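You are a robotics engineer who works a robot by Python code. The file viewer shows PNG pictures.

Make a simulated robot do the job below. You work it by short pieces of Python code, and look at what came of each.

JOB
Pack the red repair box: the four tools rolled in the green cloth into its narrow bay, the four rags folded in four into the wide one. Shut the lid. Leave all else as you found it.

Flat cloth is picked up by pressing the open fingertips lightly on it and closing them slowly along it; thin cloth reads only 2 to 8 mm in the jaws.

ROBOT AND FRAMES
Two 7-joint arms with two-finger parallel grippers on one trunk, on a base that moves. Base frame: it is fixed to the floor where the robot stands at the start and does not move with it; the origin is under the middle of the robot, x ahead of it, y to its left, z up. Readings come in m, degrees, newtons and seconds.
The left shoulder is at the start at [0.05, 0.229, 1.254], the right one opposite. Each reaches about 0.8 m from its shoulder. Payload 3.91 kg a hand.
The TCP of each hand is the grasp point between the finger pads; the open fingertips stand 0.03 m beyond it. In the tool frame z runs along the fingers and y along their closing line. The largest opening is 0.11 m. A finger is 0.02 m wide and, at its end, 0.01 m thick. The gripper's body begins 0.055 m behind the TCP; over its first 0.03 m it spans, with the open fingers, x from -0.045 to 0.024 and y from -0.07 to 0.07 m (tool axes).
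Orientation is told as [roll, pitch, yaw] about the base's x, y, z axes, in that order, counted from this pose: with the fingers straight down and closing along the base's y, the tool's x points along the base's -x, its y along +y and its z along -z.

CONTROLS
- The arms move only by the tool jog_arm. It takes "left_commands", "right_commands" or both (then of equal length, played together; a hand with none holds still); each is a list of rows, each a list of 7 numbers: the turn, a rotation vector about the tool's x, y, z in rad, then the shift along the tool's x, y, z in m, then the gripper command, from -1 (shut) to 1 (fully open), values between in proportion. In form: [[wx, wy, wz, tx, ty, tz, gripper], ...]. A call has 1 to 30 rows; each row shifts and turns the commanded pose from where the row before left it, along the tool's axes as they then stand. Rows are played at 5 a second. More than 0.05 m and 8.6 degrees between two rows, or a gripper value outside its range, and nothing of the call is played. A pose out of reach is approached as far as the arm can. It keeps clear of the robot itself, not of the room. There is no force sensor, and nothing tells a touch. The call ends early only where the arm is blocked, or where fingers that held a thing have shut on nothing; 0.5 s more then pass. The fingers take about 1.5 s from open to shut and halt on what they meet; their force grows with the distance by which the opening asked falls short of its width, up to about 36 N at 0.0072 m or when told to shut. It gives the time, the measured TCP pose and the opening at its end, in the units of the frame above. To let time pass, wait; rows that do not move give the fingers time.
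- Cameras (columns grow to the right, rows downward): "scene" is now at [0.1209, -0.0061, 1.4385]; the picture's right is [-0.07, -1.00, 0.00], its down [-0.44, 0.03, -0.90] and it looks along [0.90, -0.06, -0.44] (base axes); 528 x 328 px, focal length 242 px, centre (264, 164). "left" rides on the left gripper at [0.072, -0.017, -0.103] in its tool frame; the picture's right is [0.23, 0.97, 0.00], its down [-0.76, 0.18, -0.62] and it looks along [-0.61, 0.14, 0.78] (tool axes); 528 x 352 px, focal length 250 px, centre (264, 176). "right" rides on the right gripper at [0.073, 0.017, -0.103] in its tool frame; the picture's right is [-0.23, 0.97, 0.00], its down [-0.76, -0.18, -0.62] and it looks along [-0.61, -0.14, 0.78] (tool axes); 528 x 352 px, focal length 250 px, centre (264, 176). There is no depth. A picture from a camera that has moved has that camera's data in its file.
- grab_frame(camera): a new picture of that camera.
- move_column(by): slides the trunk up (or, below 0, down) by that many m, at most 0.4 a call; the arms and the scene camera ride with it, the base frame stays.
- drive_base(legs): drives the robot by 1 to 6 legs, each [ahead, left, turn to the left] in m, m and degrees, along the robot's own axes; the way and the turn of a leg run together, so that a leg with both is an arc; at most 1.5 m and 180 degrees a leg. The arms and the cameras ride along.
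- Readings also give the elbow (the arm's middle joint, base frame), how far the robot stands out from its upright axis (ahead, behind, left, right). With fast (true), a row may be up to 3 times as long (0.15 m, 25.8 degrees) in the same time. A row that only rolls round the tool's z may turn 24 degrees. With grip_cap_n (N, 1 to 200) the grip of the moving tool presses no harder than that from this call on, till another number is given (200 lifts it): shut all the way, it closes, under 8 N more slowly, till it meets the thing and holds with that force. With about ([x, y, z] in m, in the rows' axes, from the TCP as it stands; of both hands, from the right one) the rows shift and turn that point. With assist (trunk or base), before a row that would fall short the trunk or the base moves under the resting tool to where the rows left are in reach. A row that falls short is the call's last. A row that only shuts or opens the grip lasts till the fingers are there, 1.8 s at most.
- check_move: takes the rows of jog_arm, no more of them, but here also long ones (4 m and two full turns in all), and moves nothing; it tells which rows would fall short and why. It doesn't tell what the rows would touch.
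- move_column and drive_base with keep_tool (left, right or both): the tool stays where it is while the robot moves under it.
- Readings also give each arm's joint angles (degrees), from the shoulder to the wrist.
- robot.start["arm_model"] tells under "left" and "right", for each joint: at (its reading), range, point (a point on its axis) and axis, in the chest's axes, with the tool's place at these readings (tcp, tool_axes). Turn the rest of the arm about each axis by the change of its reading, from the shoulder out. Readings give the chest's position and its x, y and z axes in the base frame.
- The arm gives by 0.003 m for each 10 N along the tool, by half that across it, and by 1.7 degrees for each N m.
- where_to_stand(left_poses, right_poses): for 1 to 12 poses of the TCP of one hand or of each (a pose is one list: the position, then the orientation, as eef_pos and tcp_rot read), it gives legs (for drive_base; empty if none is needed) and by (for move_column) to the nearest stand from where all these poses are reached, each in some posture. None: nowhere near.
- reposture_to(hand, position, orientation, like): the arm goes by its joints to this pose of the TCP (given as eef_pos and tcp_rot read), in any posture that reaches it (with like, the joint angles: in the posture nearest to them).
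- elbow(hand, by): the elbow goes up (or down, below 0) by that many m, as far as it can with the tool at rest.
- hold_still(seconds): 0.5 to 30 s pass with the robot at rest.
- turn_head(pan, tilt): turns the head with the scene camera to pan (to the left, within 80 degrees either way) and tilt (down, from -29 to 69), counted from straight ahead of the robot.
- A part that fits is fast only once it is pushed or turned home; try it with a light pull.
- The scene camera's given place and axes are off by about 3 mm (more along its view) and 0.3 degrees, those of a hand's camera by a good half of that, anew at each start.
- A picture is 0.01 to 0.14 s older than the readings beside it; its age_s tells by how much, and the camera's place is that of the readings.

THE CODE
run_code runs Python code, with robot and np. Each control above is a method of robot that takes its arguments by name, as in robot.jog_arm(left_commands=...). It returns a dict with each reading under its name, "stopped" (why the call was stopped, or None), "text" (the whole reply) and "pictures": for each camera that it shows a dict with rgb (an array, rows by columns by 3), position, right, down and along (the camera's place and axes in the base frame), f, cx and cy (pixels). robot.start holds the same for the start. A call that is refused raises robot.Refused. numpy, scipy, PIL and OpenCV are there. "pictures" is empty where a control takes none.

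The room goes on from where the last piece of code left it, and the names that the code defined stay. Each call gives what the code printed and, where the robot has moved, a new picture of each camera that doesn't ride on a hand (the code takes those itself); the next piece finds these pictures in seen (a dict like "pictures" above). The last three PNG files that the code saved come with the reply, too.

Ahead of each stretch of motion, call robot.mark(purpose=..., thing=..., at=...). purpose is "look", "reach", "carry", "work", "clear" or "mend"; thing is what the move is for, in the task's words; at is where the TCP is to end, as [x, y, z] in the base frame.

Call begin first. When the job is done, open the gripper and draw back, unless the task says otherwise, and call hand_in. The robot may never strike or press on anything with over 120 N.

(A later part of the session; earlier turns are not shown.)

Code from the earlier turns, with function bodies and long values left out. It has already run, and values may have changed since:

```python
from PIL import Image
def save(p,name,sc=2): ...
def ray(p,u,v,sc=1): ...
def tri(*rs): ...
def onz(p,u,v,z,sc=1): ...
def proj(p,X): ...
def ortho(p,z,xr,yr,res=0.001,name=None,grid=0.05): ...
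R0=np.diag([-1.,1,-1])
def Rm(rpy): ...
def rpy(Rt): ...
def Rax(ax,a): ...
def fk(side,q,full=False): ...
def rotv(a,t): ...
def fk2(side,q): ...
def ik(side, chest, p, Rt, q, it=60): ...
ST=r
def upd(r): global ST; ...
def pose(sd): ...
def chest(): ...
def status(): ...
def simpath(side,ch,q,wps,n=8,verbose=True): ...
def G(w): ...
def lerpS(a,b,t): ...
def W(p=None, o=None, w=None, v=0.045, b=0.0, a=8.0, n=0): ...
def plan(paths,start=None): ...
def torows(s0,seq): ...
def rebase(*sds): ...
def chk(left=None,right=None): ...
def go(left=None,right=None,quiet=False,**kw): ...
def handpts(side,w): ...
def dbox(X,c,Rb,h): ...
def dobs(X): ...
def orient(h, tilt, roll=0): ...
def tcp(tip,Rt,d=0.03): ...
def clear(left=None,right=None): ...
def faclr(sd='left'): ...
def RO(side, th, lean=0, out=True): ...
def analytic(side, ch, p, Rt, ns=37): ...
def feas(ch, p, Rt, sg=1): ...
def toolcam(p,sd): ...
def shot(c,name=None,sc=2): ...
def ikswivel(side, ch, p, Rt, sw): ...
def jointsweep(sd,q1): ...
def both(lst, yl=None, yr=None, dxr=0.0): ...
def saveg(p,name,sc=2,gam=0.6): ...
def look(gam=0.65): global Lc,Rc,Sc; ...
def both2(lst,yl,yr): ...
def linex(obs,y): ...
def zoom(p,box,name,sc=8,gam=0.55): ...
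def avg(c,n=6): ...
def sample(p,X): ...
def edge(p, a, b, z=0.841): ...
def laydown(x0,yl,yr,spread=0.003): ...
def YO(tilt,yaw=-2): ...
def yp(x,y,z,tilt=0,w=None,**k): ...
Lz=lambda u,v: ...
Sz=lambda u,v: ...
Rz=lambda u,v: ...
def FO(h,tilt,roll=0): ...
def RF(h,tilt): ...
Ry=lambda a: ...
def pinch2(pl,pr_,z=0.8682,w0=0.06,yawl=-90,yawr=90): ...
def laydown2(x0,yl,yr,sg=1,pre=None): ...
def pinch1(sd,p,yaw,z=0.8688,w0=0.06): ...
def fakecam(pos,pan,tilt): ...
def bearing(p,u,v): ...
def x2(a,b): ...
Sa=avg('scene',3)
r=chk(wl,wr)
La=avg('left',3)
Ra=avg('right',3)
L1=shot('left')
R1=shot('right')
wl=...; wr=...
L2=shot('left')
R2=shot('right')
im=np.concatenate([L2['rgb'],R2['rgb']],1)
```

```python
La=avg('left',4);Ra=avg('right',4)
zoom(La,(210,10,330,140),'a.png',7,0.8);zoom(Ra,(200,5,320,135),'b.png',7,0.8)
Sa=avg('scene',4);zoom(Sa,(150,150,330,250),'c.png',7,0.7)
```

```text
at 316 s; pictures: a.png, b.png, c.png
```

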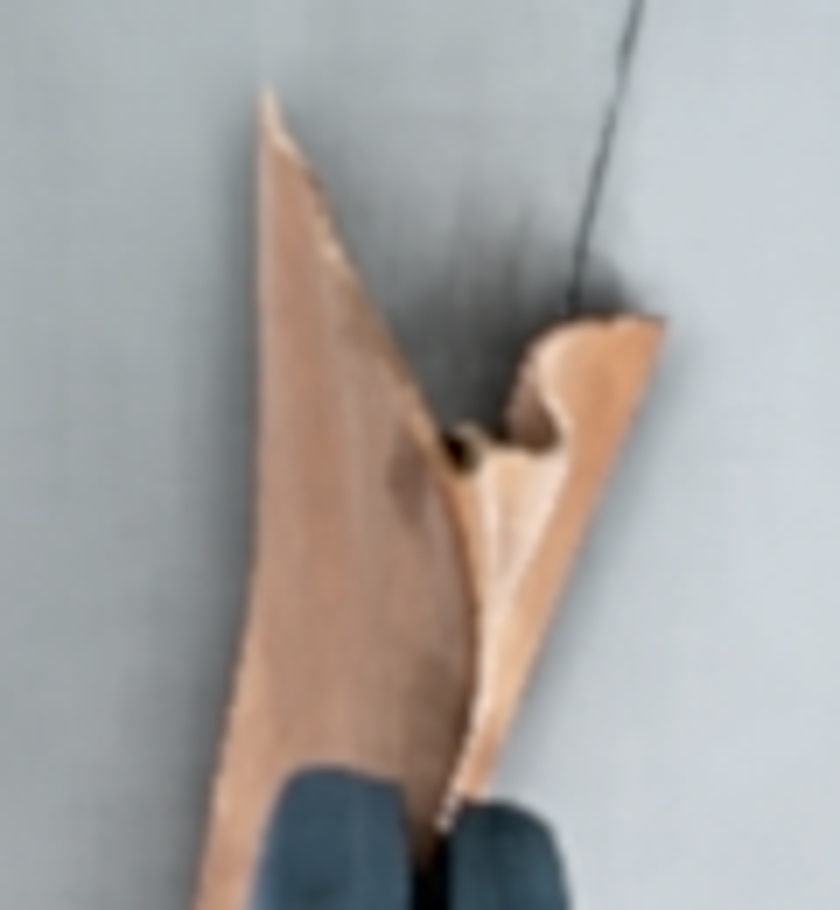

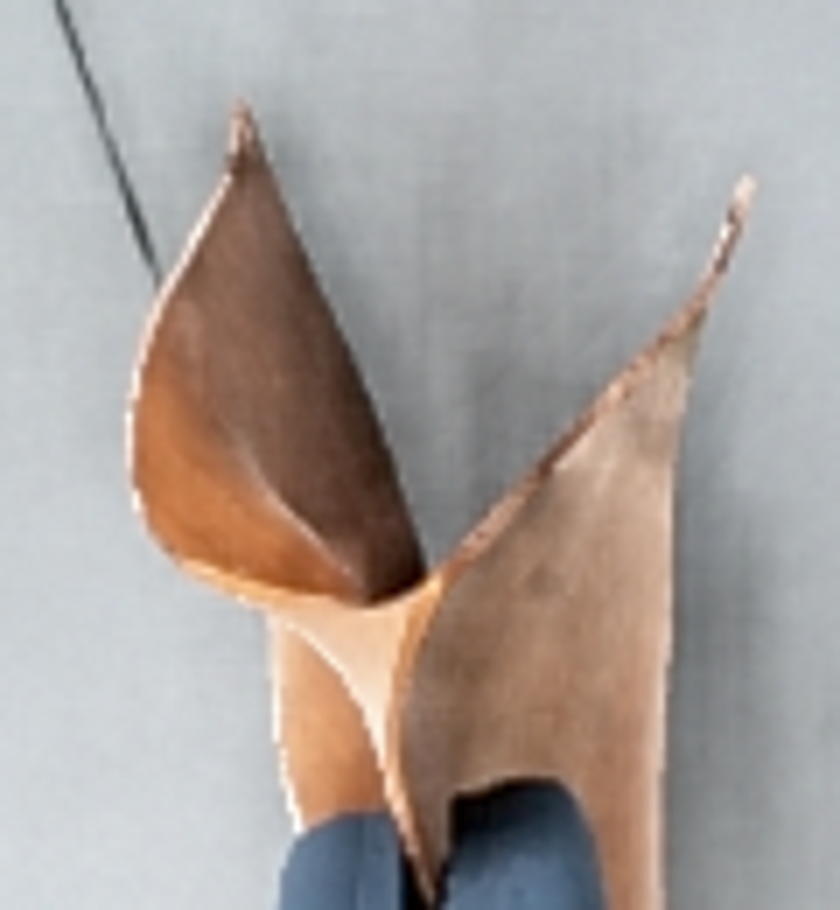

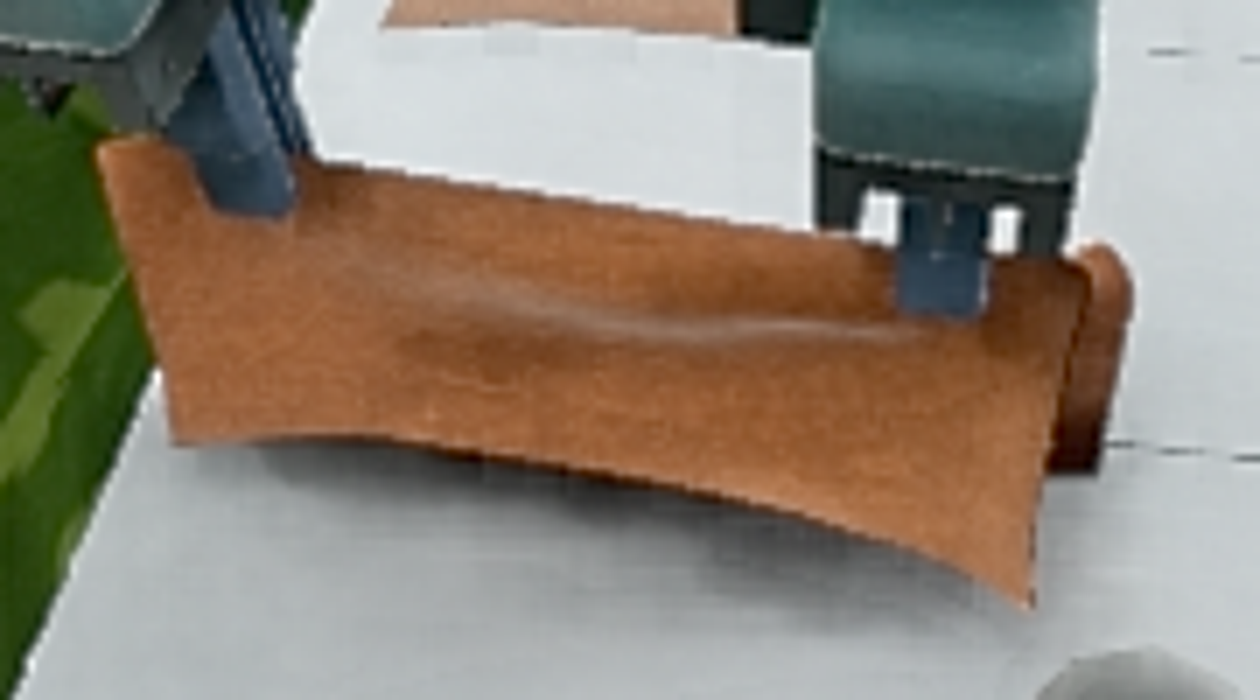

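```python
k=dict(v=0.025,b=0.015)
wl,wr=both([(0.45,0.975,0,None,dict(v=0.02,b=0.012))],0.925,0.749)
a,b=both([(0.435,0.975,0,None,dict(v=0.03,b=0.012))],0.86,0.684);wl+=a;wr+=b
x0=0.462
a,b=both([(x0,0.947,3,None,k),(x0+0.025,0.922,7,None,k),(x0+0.085,0.868,20,None,k),(x0+0.112,0.850,30,None,dict(v=0.02)),(x0+0.115,0.853,30,0.018,dict(n=2)),(x0+0.135,0.885,20,0.025,dict(v=0.02,b=0.015))],0.858,0.680);wl+=a;wr+=b
wl.append(W([0.60,0.975,0.975],RO('left',0),0.06,a=12));wr.append(W([0.53,0.765,0.945],Rm([0,0,0]),0.06))
r=chk(wl,wr);clear(wl,wr)
if 'every row' in r['text']:
    robot.mark(purpose='work',thing='orange rag',at=[0.59,0.858,0.877])
    go(wl,wr,fast=True)
    Ra=avg('right',3);Sa=avg('scene',3)
    ortho(Ra,0.843,(0.43,0.66),(0.60,0.94),0.0003,'a.png',0.02)
    ortho(Sa,0.843,(0.43,0.66),(0.60,0.94),0.0003,'b.png',0.02)
```

```text
rows 24 | every row is in reach
left box clr 0.690 at row 10/24 body over table 0.054 tips 0.0035
right box clr 0.459 at row 11/24 body over table 0.054 tips 0.0035
left rows 24 [0.6002 0.9754 0.9747] [-0.1, 0.1, -90.1] err mm [ 0.2  0.4 -0.3] deg 0.2 w 0.0598 q [112.7, 45.9, -115.7, 97.6, 104.6, -79.5, -42.7] elb [0.3851, 1.1801, 1.215] cz 1.1345 t 321.0
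right rows 24 [0.5305 0.765  0.9447] [-0.1, 0.0, -0.2] err mm [ 0.5  0.  -0.3] deg 0.2 w 0.0598 q [110.7, 6.8, -113.6, 94.5, 110.3, -68.8, 79.1] elb [0.4579, 0.492, 1.2368] cz 1.1345 t 321.0
at 321 s; pictures: scene, a.png, b.png
```

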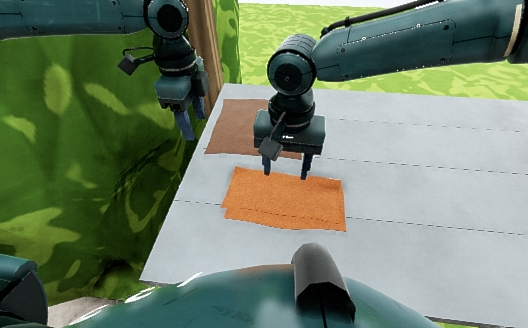

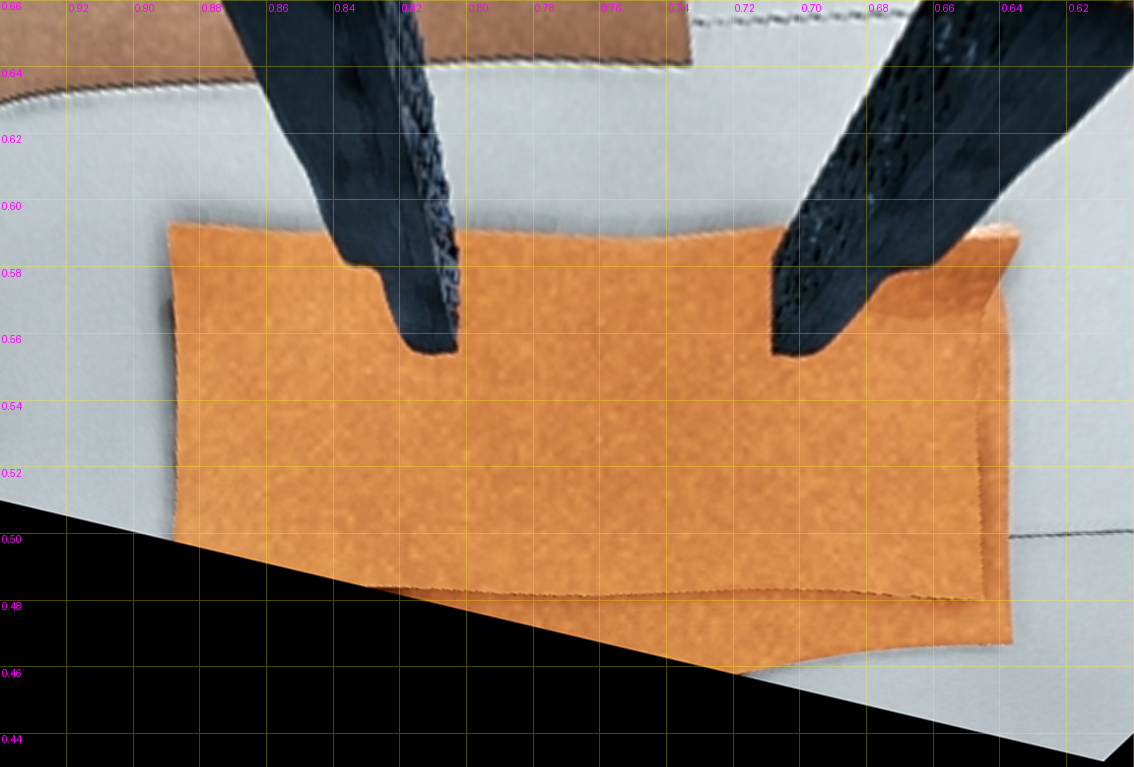

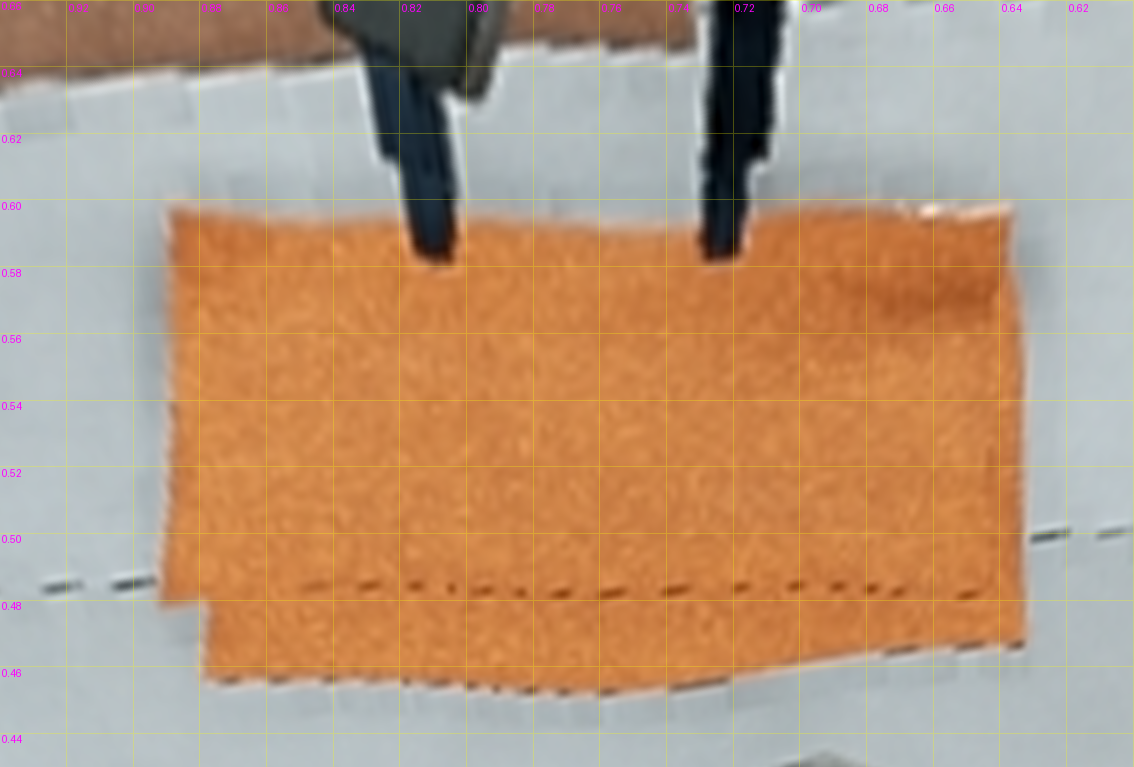

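```python
robot.mark(purpose='reach',thing='orange rag',at=[0.528,0.762,0.869])
pinch1('right',(0.529,0.762),0)
R1=shot('right');saveg(R1,'a.png',2,0.8)
if ST['right_grip_width']>0.003:
    wr=[yp(0.531,0.76,0.93,0,None,v=0.025,b=0.04),yp(0.60,0.66,1.05,0,None,v=0.04,b=0.05),yp(0.692,0.505,1.075,0,None,v=0.035)]
    r=chk(None,wr)
    if 'every row' in r['text']:
        robot.mark(purpose='carry',thing='orange rag',at=[0.716,-0.05,0.91])
        go(None,wr)
Rc=shot('right');Sc=shot('scene');saveg(Rc,'b.png',2,0.7);saveg(Sc,'c.png',3,0.7)
```

```text
right rows 5 [0.5283 0.7624 0.8704] [0.0, 0.0, -0.1] err mm [-0.7  0.4  1.6] deg 0.1 w 0.0598 q [103.6, 4.8, -119.5, 93.5, 103.6, -61.7, 81.2] elb [0.4692, 0.5021, 1.199] cz 1.135 t 322.3
press err 0.0015999999999999348
right rows 9 [0.5294 0.7615 0.8713] [0.0, 0.0, -0.1] err mm [ 0.4 -0.5  2.5] deg 0.1 w 0.0087 q [103.6, 5.0, -119.4, 93.6, 103.5, -61.8, 81.1] elb [0.469, 0.501, 1.199] cz 1.1349 t 326.5
rows 13 | every row is in reach
right rows 13 [0.6922 0.5051 1.1048] [0.1, 0.0, -1.9] err mm [ 0.2  0.1 -0.2] deg 0.1 w 0.0077 q [116.8, 27.7, -110.8, 58.6, 114.1, -96.0, 29.3] elb [0.42, 0.3838, 1.2552] cz 1.1337 t 329.6
at 330 s; pictures: scene, a.png, b.png, c.png
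```

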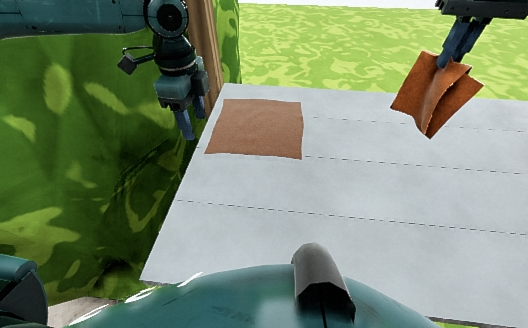

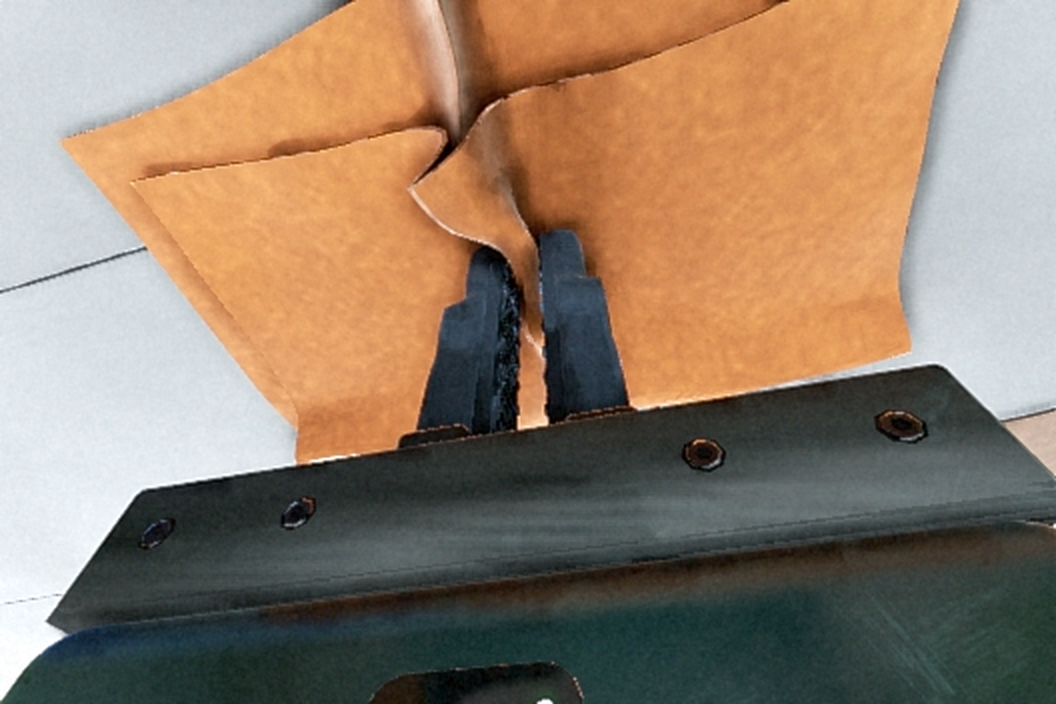

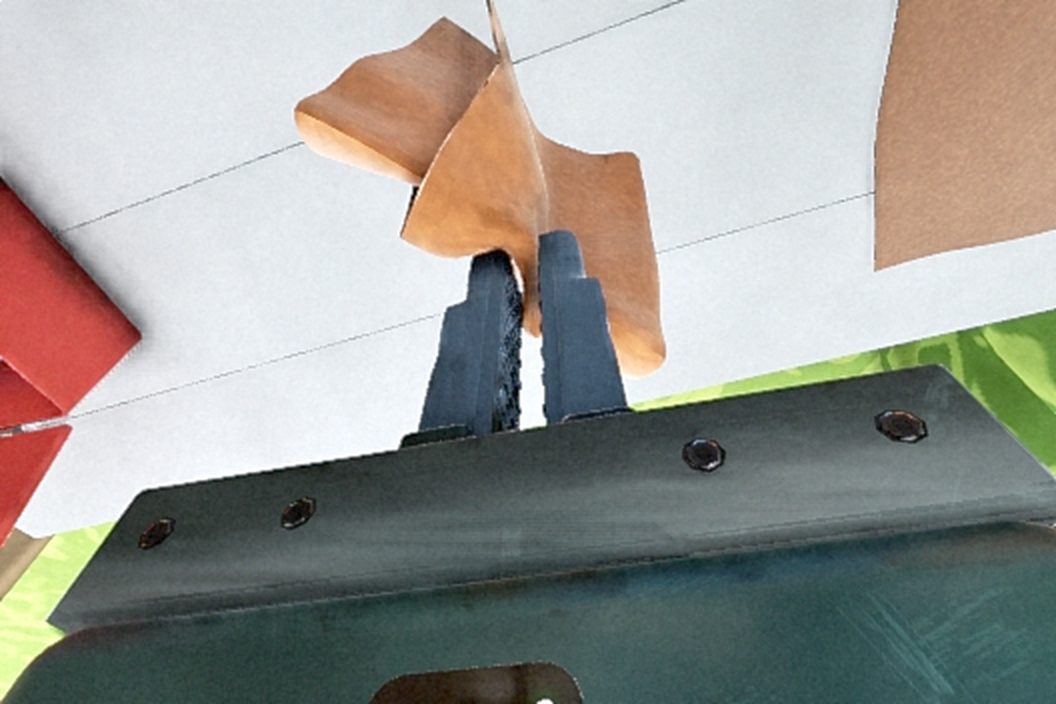

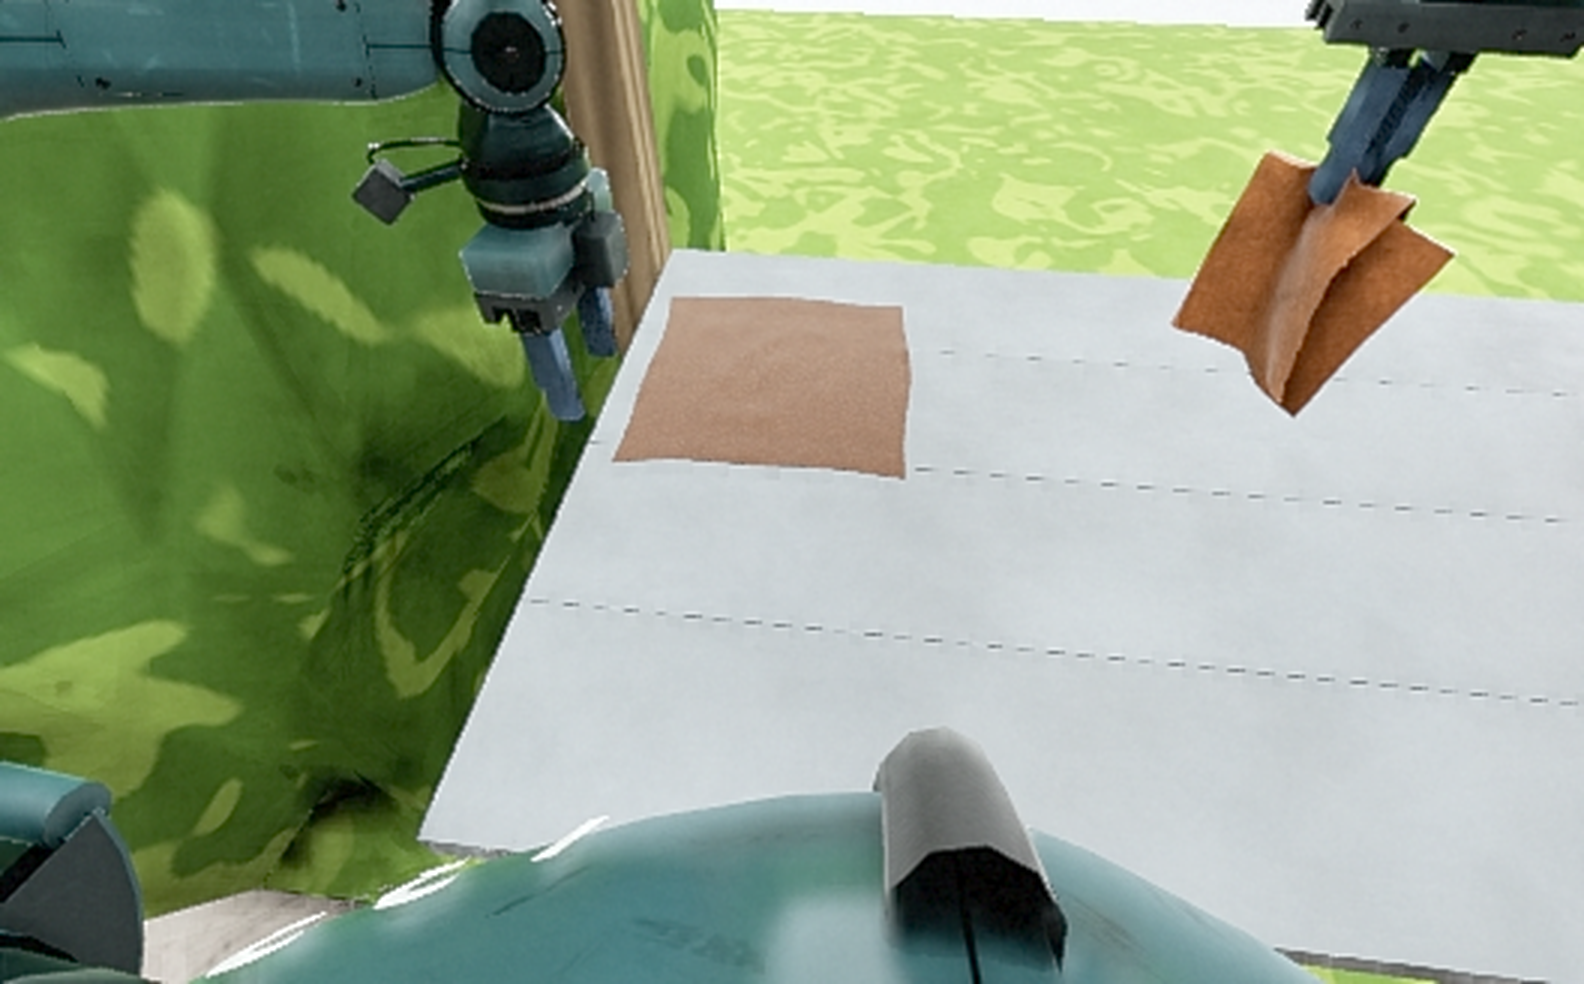

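```python
Ra=avg('right',4);Sa=avg('scene',4)
zoom(Sa,(380,35,495,145),'a.png',9,0.6)
zoom(Ra,(135,0,345,200),'b.png',5,1.0)
p=pose('right')[0]-[0,0,0.03]
for n,a,b in [('inner near top',(295,108),(1453,255)),('inner near bot',(443,17),(1295,415)),('outer near top',(400,235),(1413,203)),('far top',(662,362),(1270,153)),('far bot',(637,153),(1173,325)),('outer near mid',(500,66),(1335,285)),('kink',(535,130),(1243,352))]:
    t=tri(ray(Ra,*a,2),ray(Sa,*b,3));print(n,(t[0]-p).round(3),t[1])
```

```text
inner near top [-0.057 -0.041  0.004] [0.0007, 0.0007]
inner near bot [-0.059 -0.019 -0.114] [0.0006, 0.0006]
outer near top [-0.027 -0.026  0.017] [0.0002, 0.0002]
far top [0.033 0.033 0.014] [0.0007, 0.0007]
far bot [ 0.012  0.049 -0.101] [0.0022, 0.0022]
outer near mid [-0.05   0.003 -0.023] [0.002, 0.002]
kink [-0.01   0.007 -0.102] [0.001, 0.001]
at 332 s; pictures: a.png, b.png
```

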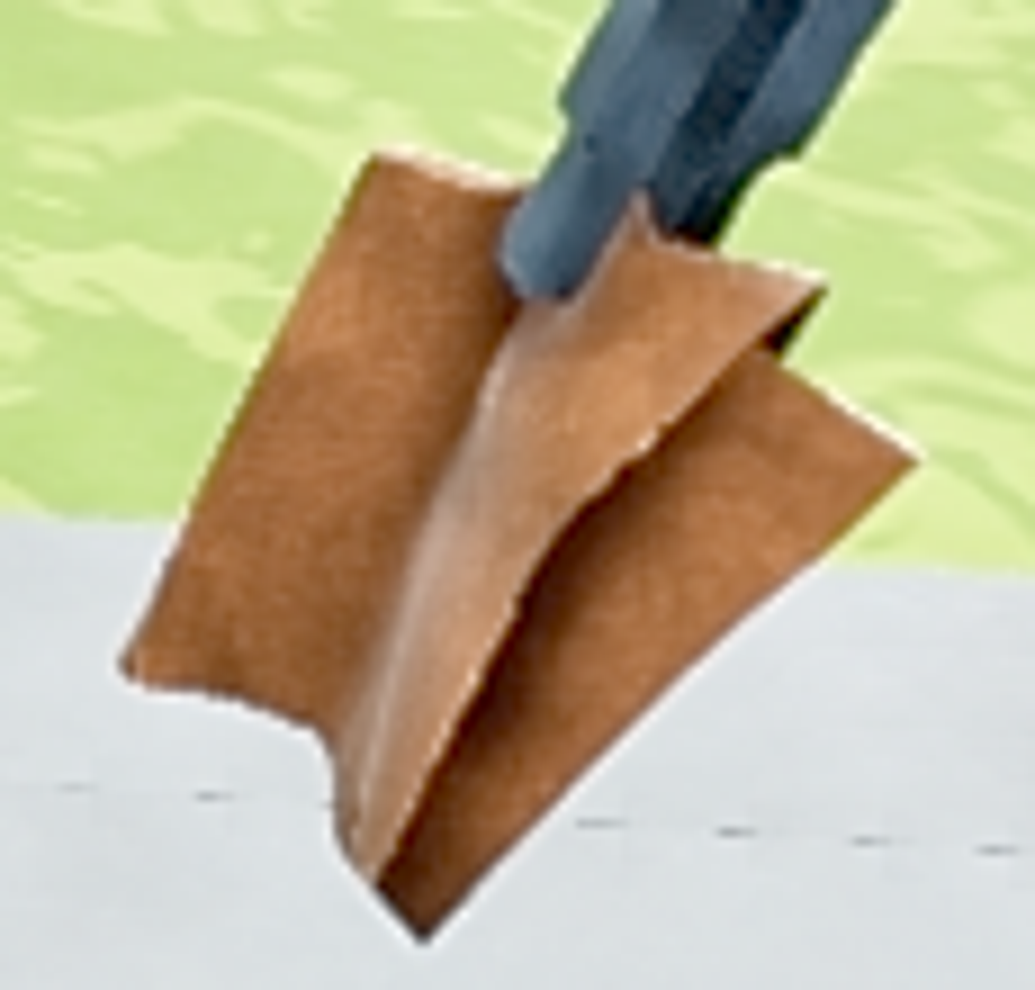

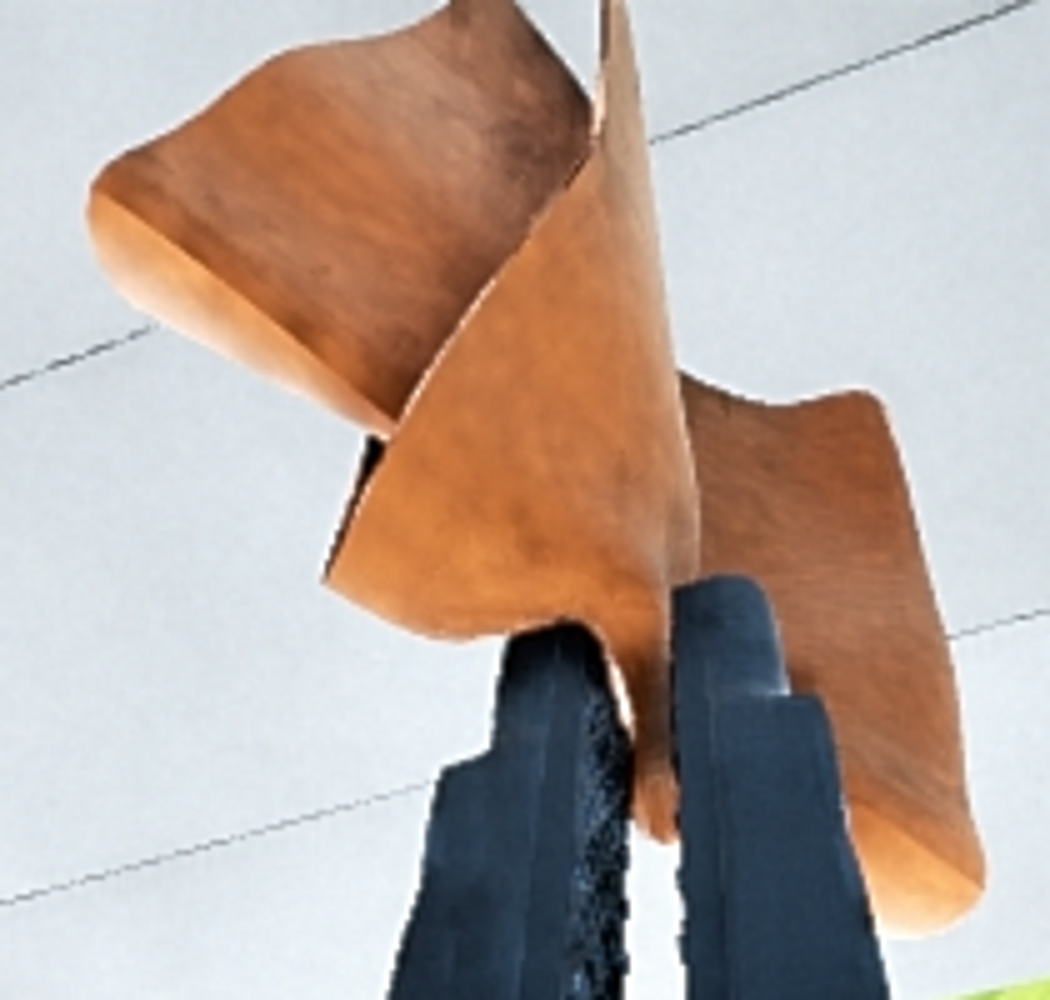

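```python
robot.mark(purpose='carry',thing='orange rag',at=[0.722,-0.05,0.91])
r=robot.drive_base(legs=[[0.022,-0.455,0]]);upd(r);rebase();print(r['stopped'])
r=robot.turn_head(pan=-25,tilt=45);upd(r);rebase();status()
def yq(x,y,z,tilt,yaw,w=None,**k):
    R_=Rax('z',-2)@Rax('x',-tilt)@Rax('z',yaw)@R0
    return W(tcp([x,y,z],R_),R_,w,**k)
wr=[yq(0.724,0.068,1.035,0,-42,None,v=0.02,a=8)]
r=chk(None,wr)
if 'every row' in r['text'] and abs(pose('right')[0][1]-0.05)<0.025:
    go(None,wr)
Rc=avg('right',3);Sc=avg('scene',3);saveg(Rc,'b.png',2,0.7);zoom(Sc,(200,40,400,200),'c.png',6,0.7)
```

```text
None
left [0.6165, 0.5236, 0.975] [-0.1, 0.0, -90.1] w 0.0598 q [112.8, 45.8, -115.6, 97.5, 104.7, -79.7, -42.7] elb [0.4021, 0.7281, 1.2139]
right [0.7086, 0.0537, 1.1046] [0.0, 0.0, -2.0] w 0.0077 q [116.9, 27.6, -110.9, 58.8, 114.0, -95.9, 29.5] elb [0.4359, -0.0668, 1.255]
base [0.1308, 0.2899, -0.7] chest [0.1337, 0.292, 1.1336] t 337.4 stopped None
rows 6 | every row is in reach
right rows 6 [0.7242 0.0681 1.0645] [0.0, 0.1, -43.8] err mm [ 0.2  0.1 -0.5] deg 0.2 w 0.0077 q [113.8, 24.5, -114.6, 56.6, 115.7, -90.6, 70.8] elb [0.4489, -0.052, 1.2429] cz 1.1337 t 339.1
at 339 s; pictures: scene, b.png, c.png
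```

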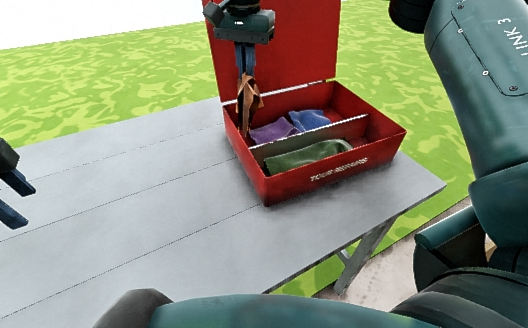

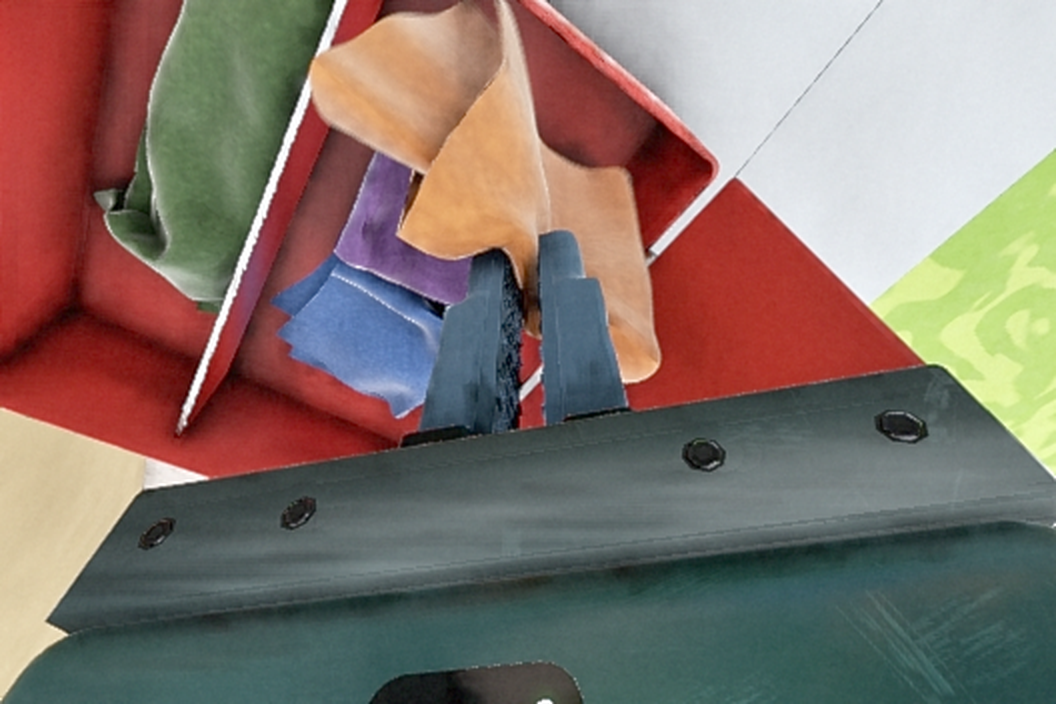

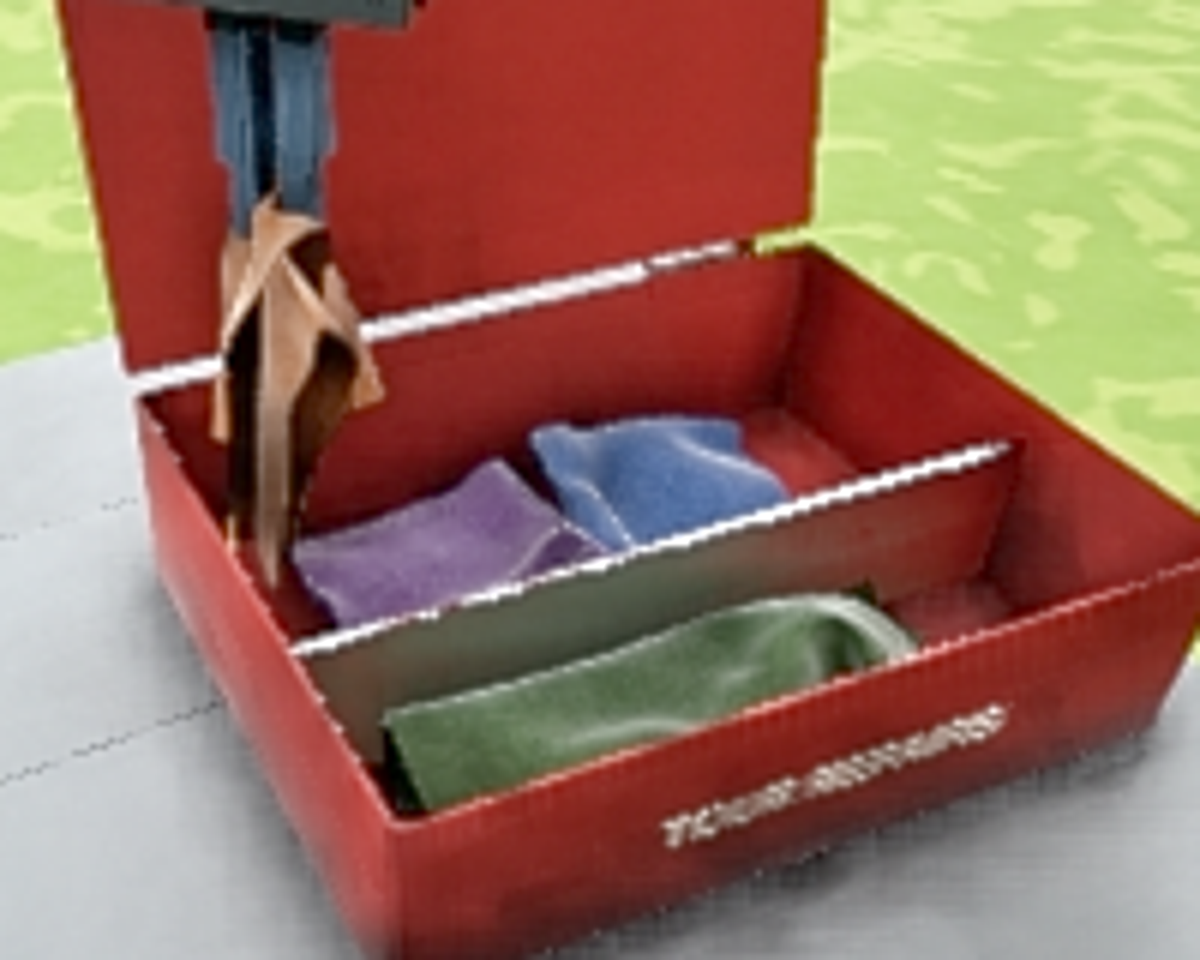

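```python
wd=[yq(0.726,0.078,0.97,0,-42,None,v=0.02,b=0.01),yq(0.726,0.078,0.945,0,-42,None,v=0.015,b=0.006),yq(0.726,0.005,0.932,-14,-42,None,v=0.02,b=0.015),yq(0.725,-0.036,0.888,-32,-42,None,v=0.02,b=0.004),yq(0.725,-0.042,0.882,-42,-42,None,v=0.02,a=6)]
wu=[yq(0.725,-0.045,0.886,-42,-42,0.022,n=2),yq(0.722,-0.075,0.918,-36,-42,0.026,v=0.02,b=0.015),yq(0.705,-0.05,0.97,-12,-25,0.04,b=0.03),yp(0.685,0.02,0.995,0,0.06)]
r=chk(None,wd+wu)
s0,seq=plan({'right':wd+wu})
for s_ in seq[::2]:
    p,Rt,g=s_['right'];X=p+handpts('right',(g+1)*0.055)@Rt.T;lo=X[X[:,2]<0.945]
    if len(lo): print(p.round(3),'x',lo[:,0].min().round(3),lo[:,0].max().round(3),'y',lo[:,1].min().round(3),lo[:,1].max().round(3),'z',lo[:,2].min().round(3),'bodyz',X[108:,2].min().round(3),'xmax',X[:,0].max().round(3))
if 'every row' in r['text']:
    go(None,wd)
Rc=avg('right',2);Sc=avg('scene',2);saveg(Rc,'b.png',2,0.7);zoom(Sc,(200,40,400,200),'c.png',6,0.7)
```

```text
rows 26 | every row is in reach
[0.726 0.036 0.968] x 0.712 0.74 y 0.026 0.054 z 0.936 bodyz 1.013 xmax 0.8
[ 0.726 -0.002  0.959] x 0.712 0.74 y -0.011 0.019 z 0.926 bodyz 0.993 xmax 0.799
[ 0.725 -0.032  0.933] x 0.707 0.743 y -0.047 -0.007 z 0.899 bodyz 0.951 xmax 0.798
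[ 0.724 -0.056  0.91 ] x 0.664 0.756 y -0.171 -0.027 z 0.877 bodyz 0.91 xmax 0.797
[ 0.724 -0.064  0.906] x 0.664 0.776 y -0.196 -0.03 z 0.872 bodyz 0.897 xmax 0.797
[ 0.723 -0.076  0.922] x 0.675 0.75 y -0.188 -0.04 z 0.885 bodyz 0.917 xmax 0.796
[ 0.718 -0.085  0.954] x 0.691 0.742 y -0.108 -0.048 z 0.915 bodyz 0.962 xmax 0.791
[ 0.71  -0.067  0.982] x 0.703 0.703 y -0.084 -0.084 z 0.944 bodyz 1.009 xmax 0.78
right rows 14 [ 0.7238 -0.0617  0.9041] [33.8, 26.5, -35.8] err mm [-0.5  0.4 -0.2] deg 0.1 w 0.0074 q [82.9, 38.7, -97.8, 29.7, 139.5, -87.0, 28.8] elb [0.432, -0.1178, 1.099] cz 1.1336 t 343.3
at 343 s; pictures: scene, b.png, c.png
```

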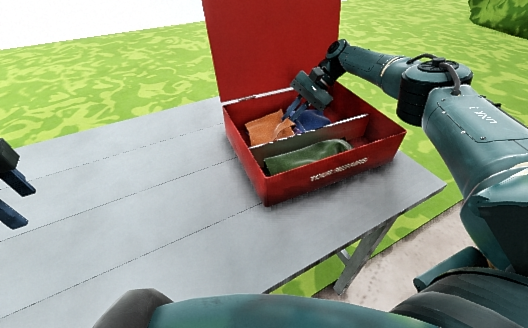

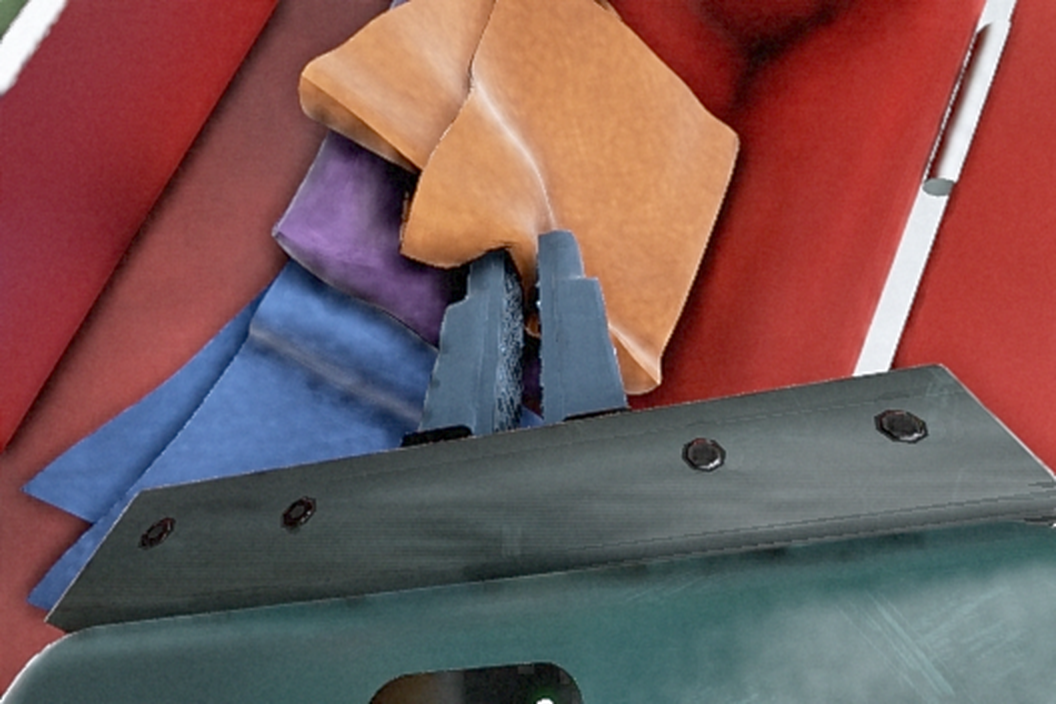

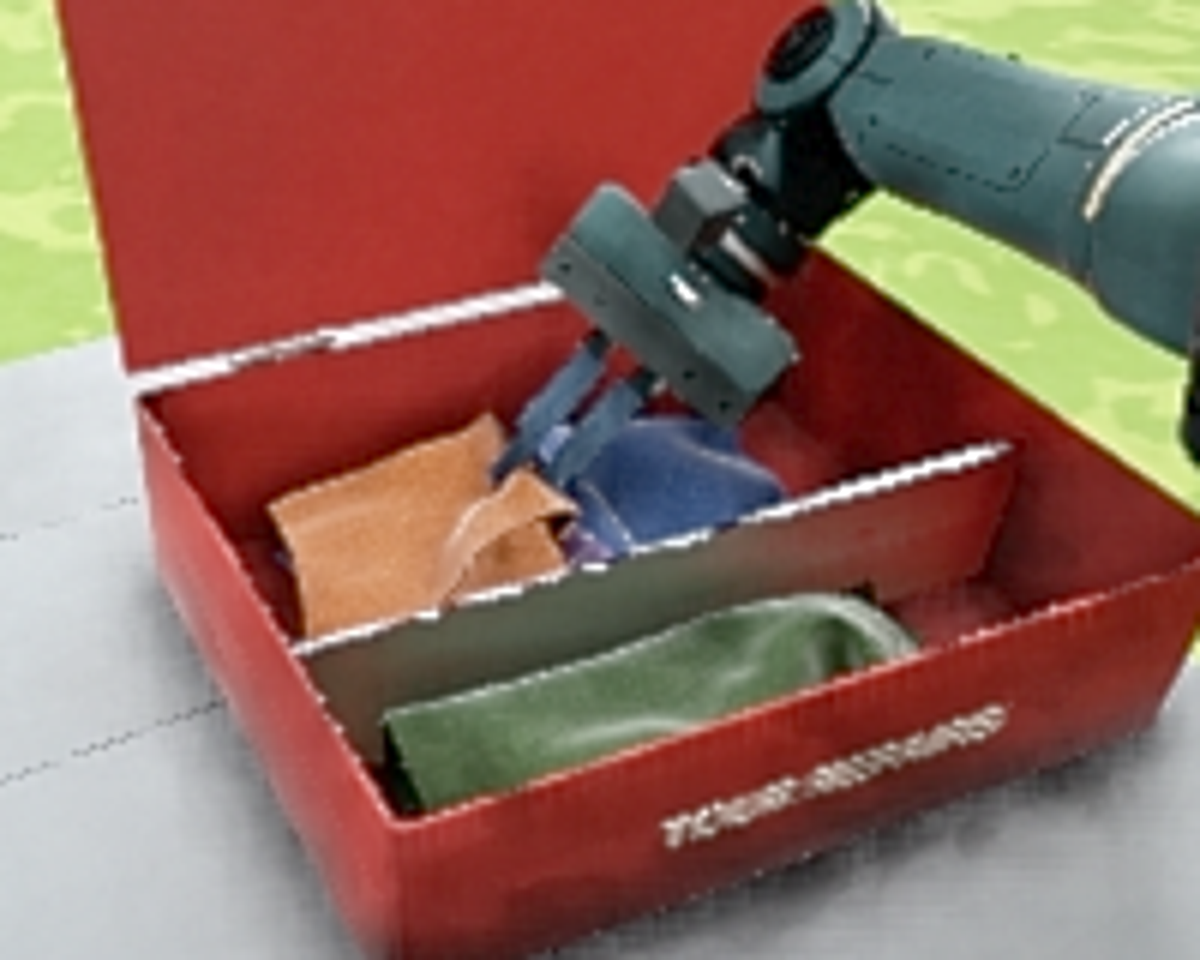

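```python
robot.mark(purpose='clear',thing='orange rag',at=[0.685,0.02,1.025])
go(None,wu)
Rc=avg('right',3);Sc=avg('scene',2);saveg(Rc,'b.png',2,0.7);zoom(Sc,(200,40,400,200),'c.png',6,0.7)
ortho(Rc,0.86,(0.60,0.84),(-0.24,0.14),0.0004,'a.png',0.02)
```

```text
right rows 12 [0.685  0.02   1.0246] [-0.2, -0.3, -1.8] err mm [ 0.   0.  -0.4] deg 0.4 w 0.0598 q [110.3, 39.1, -109.0, 74.2, 106.3, -88.6, 33.5] elb [0.419, -0.1211, 1.2149] cz 1.1337 t 346.3
at 346 s; pictures: scene, b.png, c.png, a.png
```

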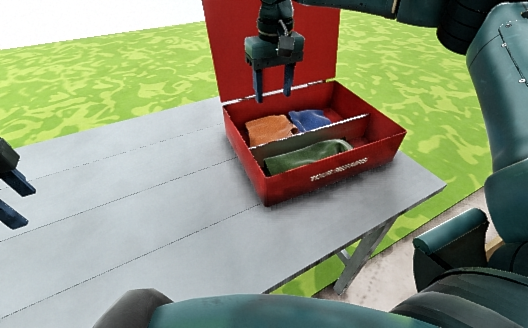

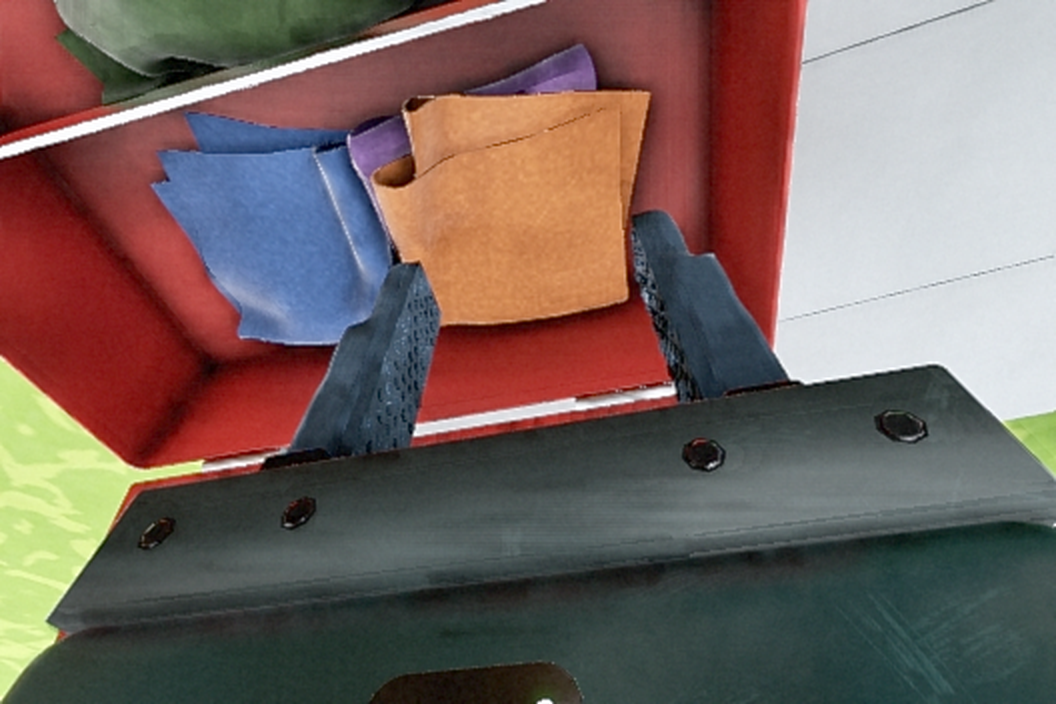

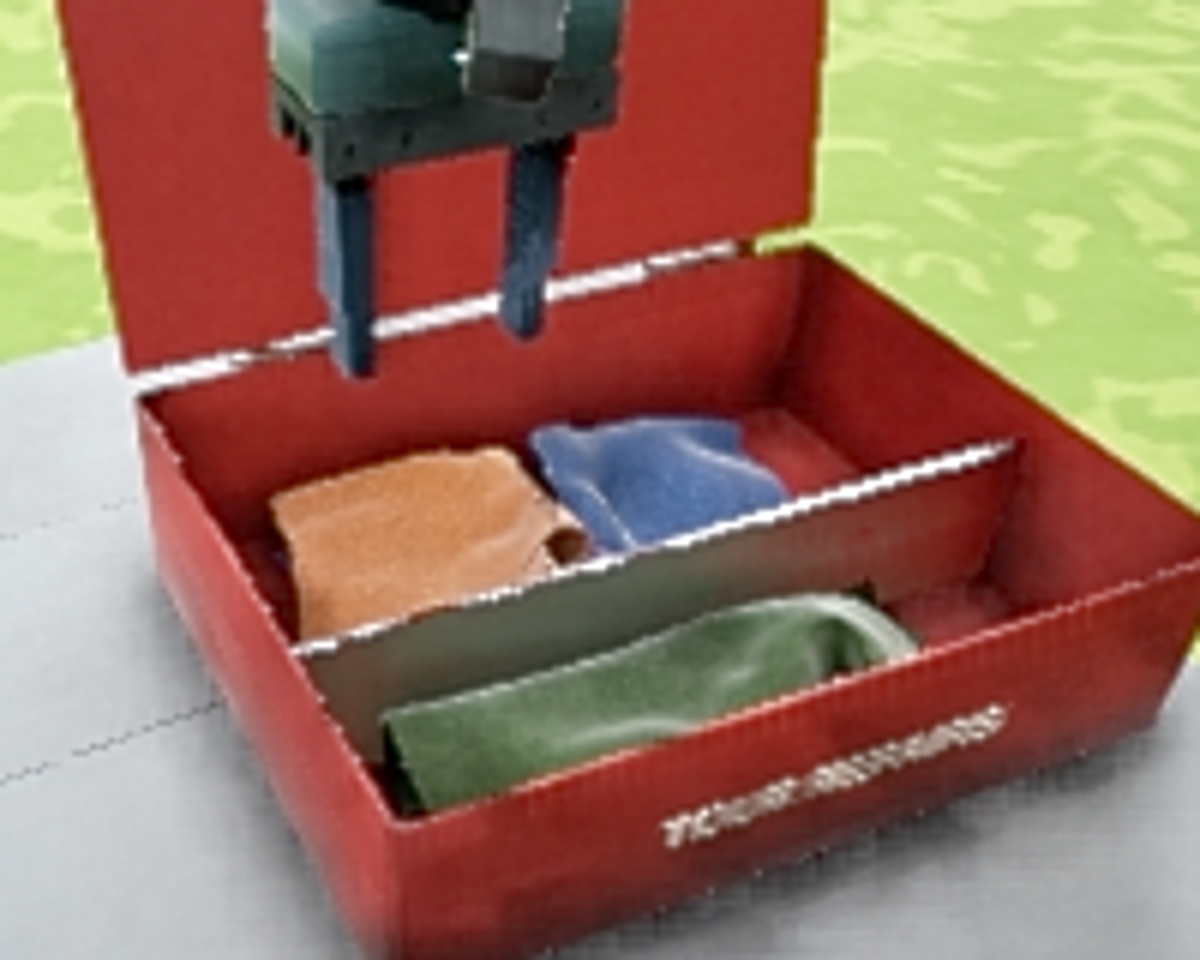

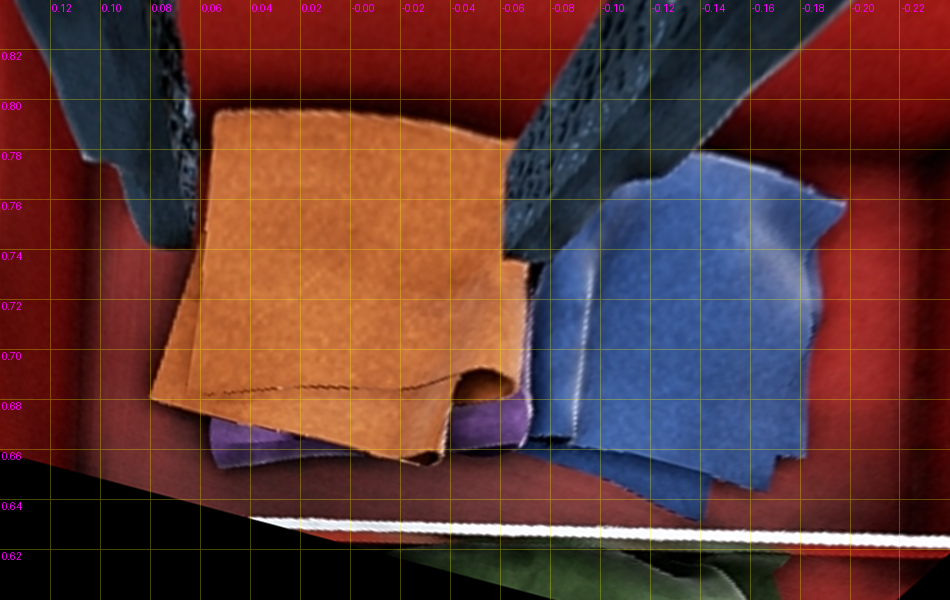

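```python
robot.mark(purpose='reach',thing='brown rag',at=[0.68,0.945,0.869])
r=robot.drive_base(legs=[[-0.022,0.43,0]]);upd(r);rebase();print(r['stopped'])
r=robot.turn_head(pan=12,tilt=45);upd(r);rebase();status()
wl=[W([0.675,0.945,0.93],RO('left',0),0.05,a=12)]
wr=[W([0.682,0.775,0.93],RO('right',0),0.05)]
r=chk(wl,wr)
r2=chk(wl+[W([0.675,0.945,0.868])],wr+[W([0.682,0.775,0.868])])
if 'every row' in r2['text']:
    go(wl,wr,fast=True)
La=avg('left',3);Ra=avg('right',3)
ortho(La,0.842,(0.58,0.92),(0.69,1.03),0.0004,'a.png')
ortho(Ra,0.842,(0.58,0.92),(0.69,1.03),0.0004,'b.png')
```

```text
None
left [0.5984, 0.9515, 0.975] [-0.1, 0.0, -90.0] w 0.0598 q [112.8, 45.8, -115.6, 97.5, 104.7, -79.7, -42.7] elb [0.3839, 1.1559, 1.2148]
right [0.6666, 0.4475, 1.0248] [0.0, -0.3, -1.9] w 0.0598 q [110.3, 39.3, -109.0, 74.3, 106.4, -88.6, 33.6] elb [0.4, 0.3058, 1.2151]
base [0.1164, 0.7196, -0.4] chest [0.1157, 0.7194, 1.1339] t 352.1 stopped None
rows 8 | every row is in reach
rows 10 | every row is in reach
left rows 8 [0.6751 0.9444 0.93  ] [0.0, 0.3, -90.1] err mm [ 0.1 -0.6  0. ] deg 0.3 w 0.0496 q [102.5, 34.6, -113.9, 75.4, 104.3, -76.9, -52.6] elb [0.4299, 1.107, 1.1841] cz 1.1339 t 354.5
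right rows 8 [0.6811 0.7751 0.9299] [-0.1, -0.1, 90.1] err mm [-0.9  0.1 -0.1] deg 0.2 w 0.0496 q [92.2, -11.3, -100.4, 37.4, 99.8, -85.0, -42.5] elb [0.464, 0.5682, 1.1419] cz 1.1339 t 354.5
at 355 s; pictures: scene, a.png, b.png
```

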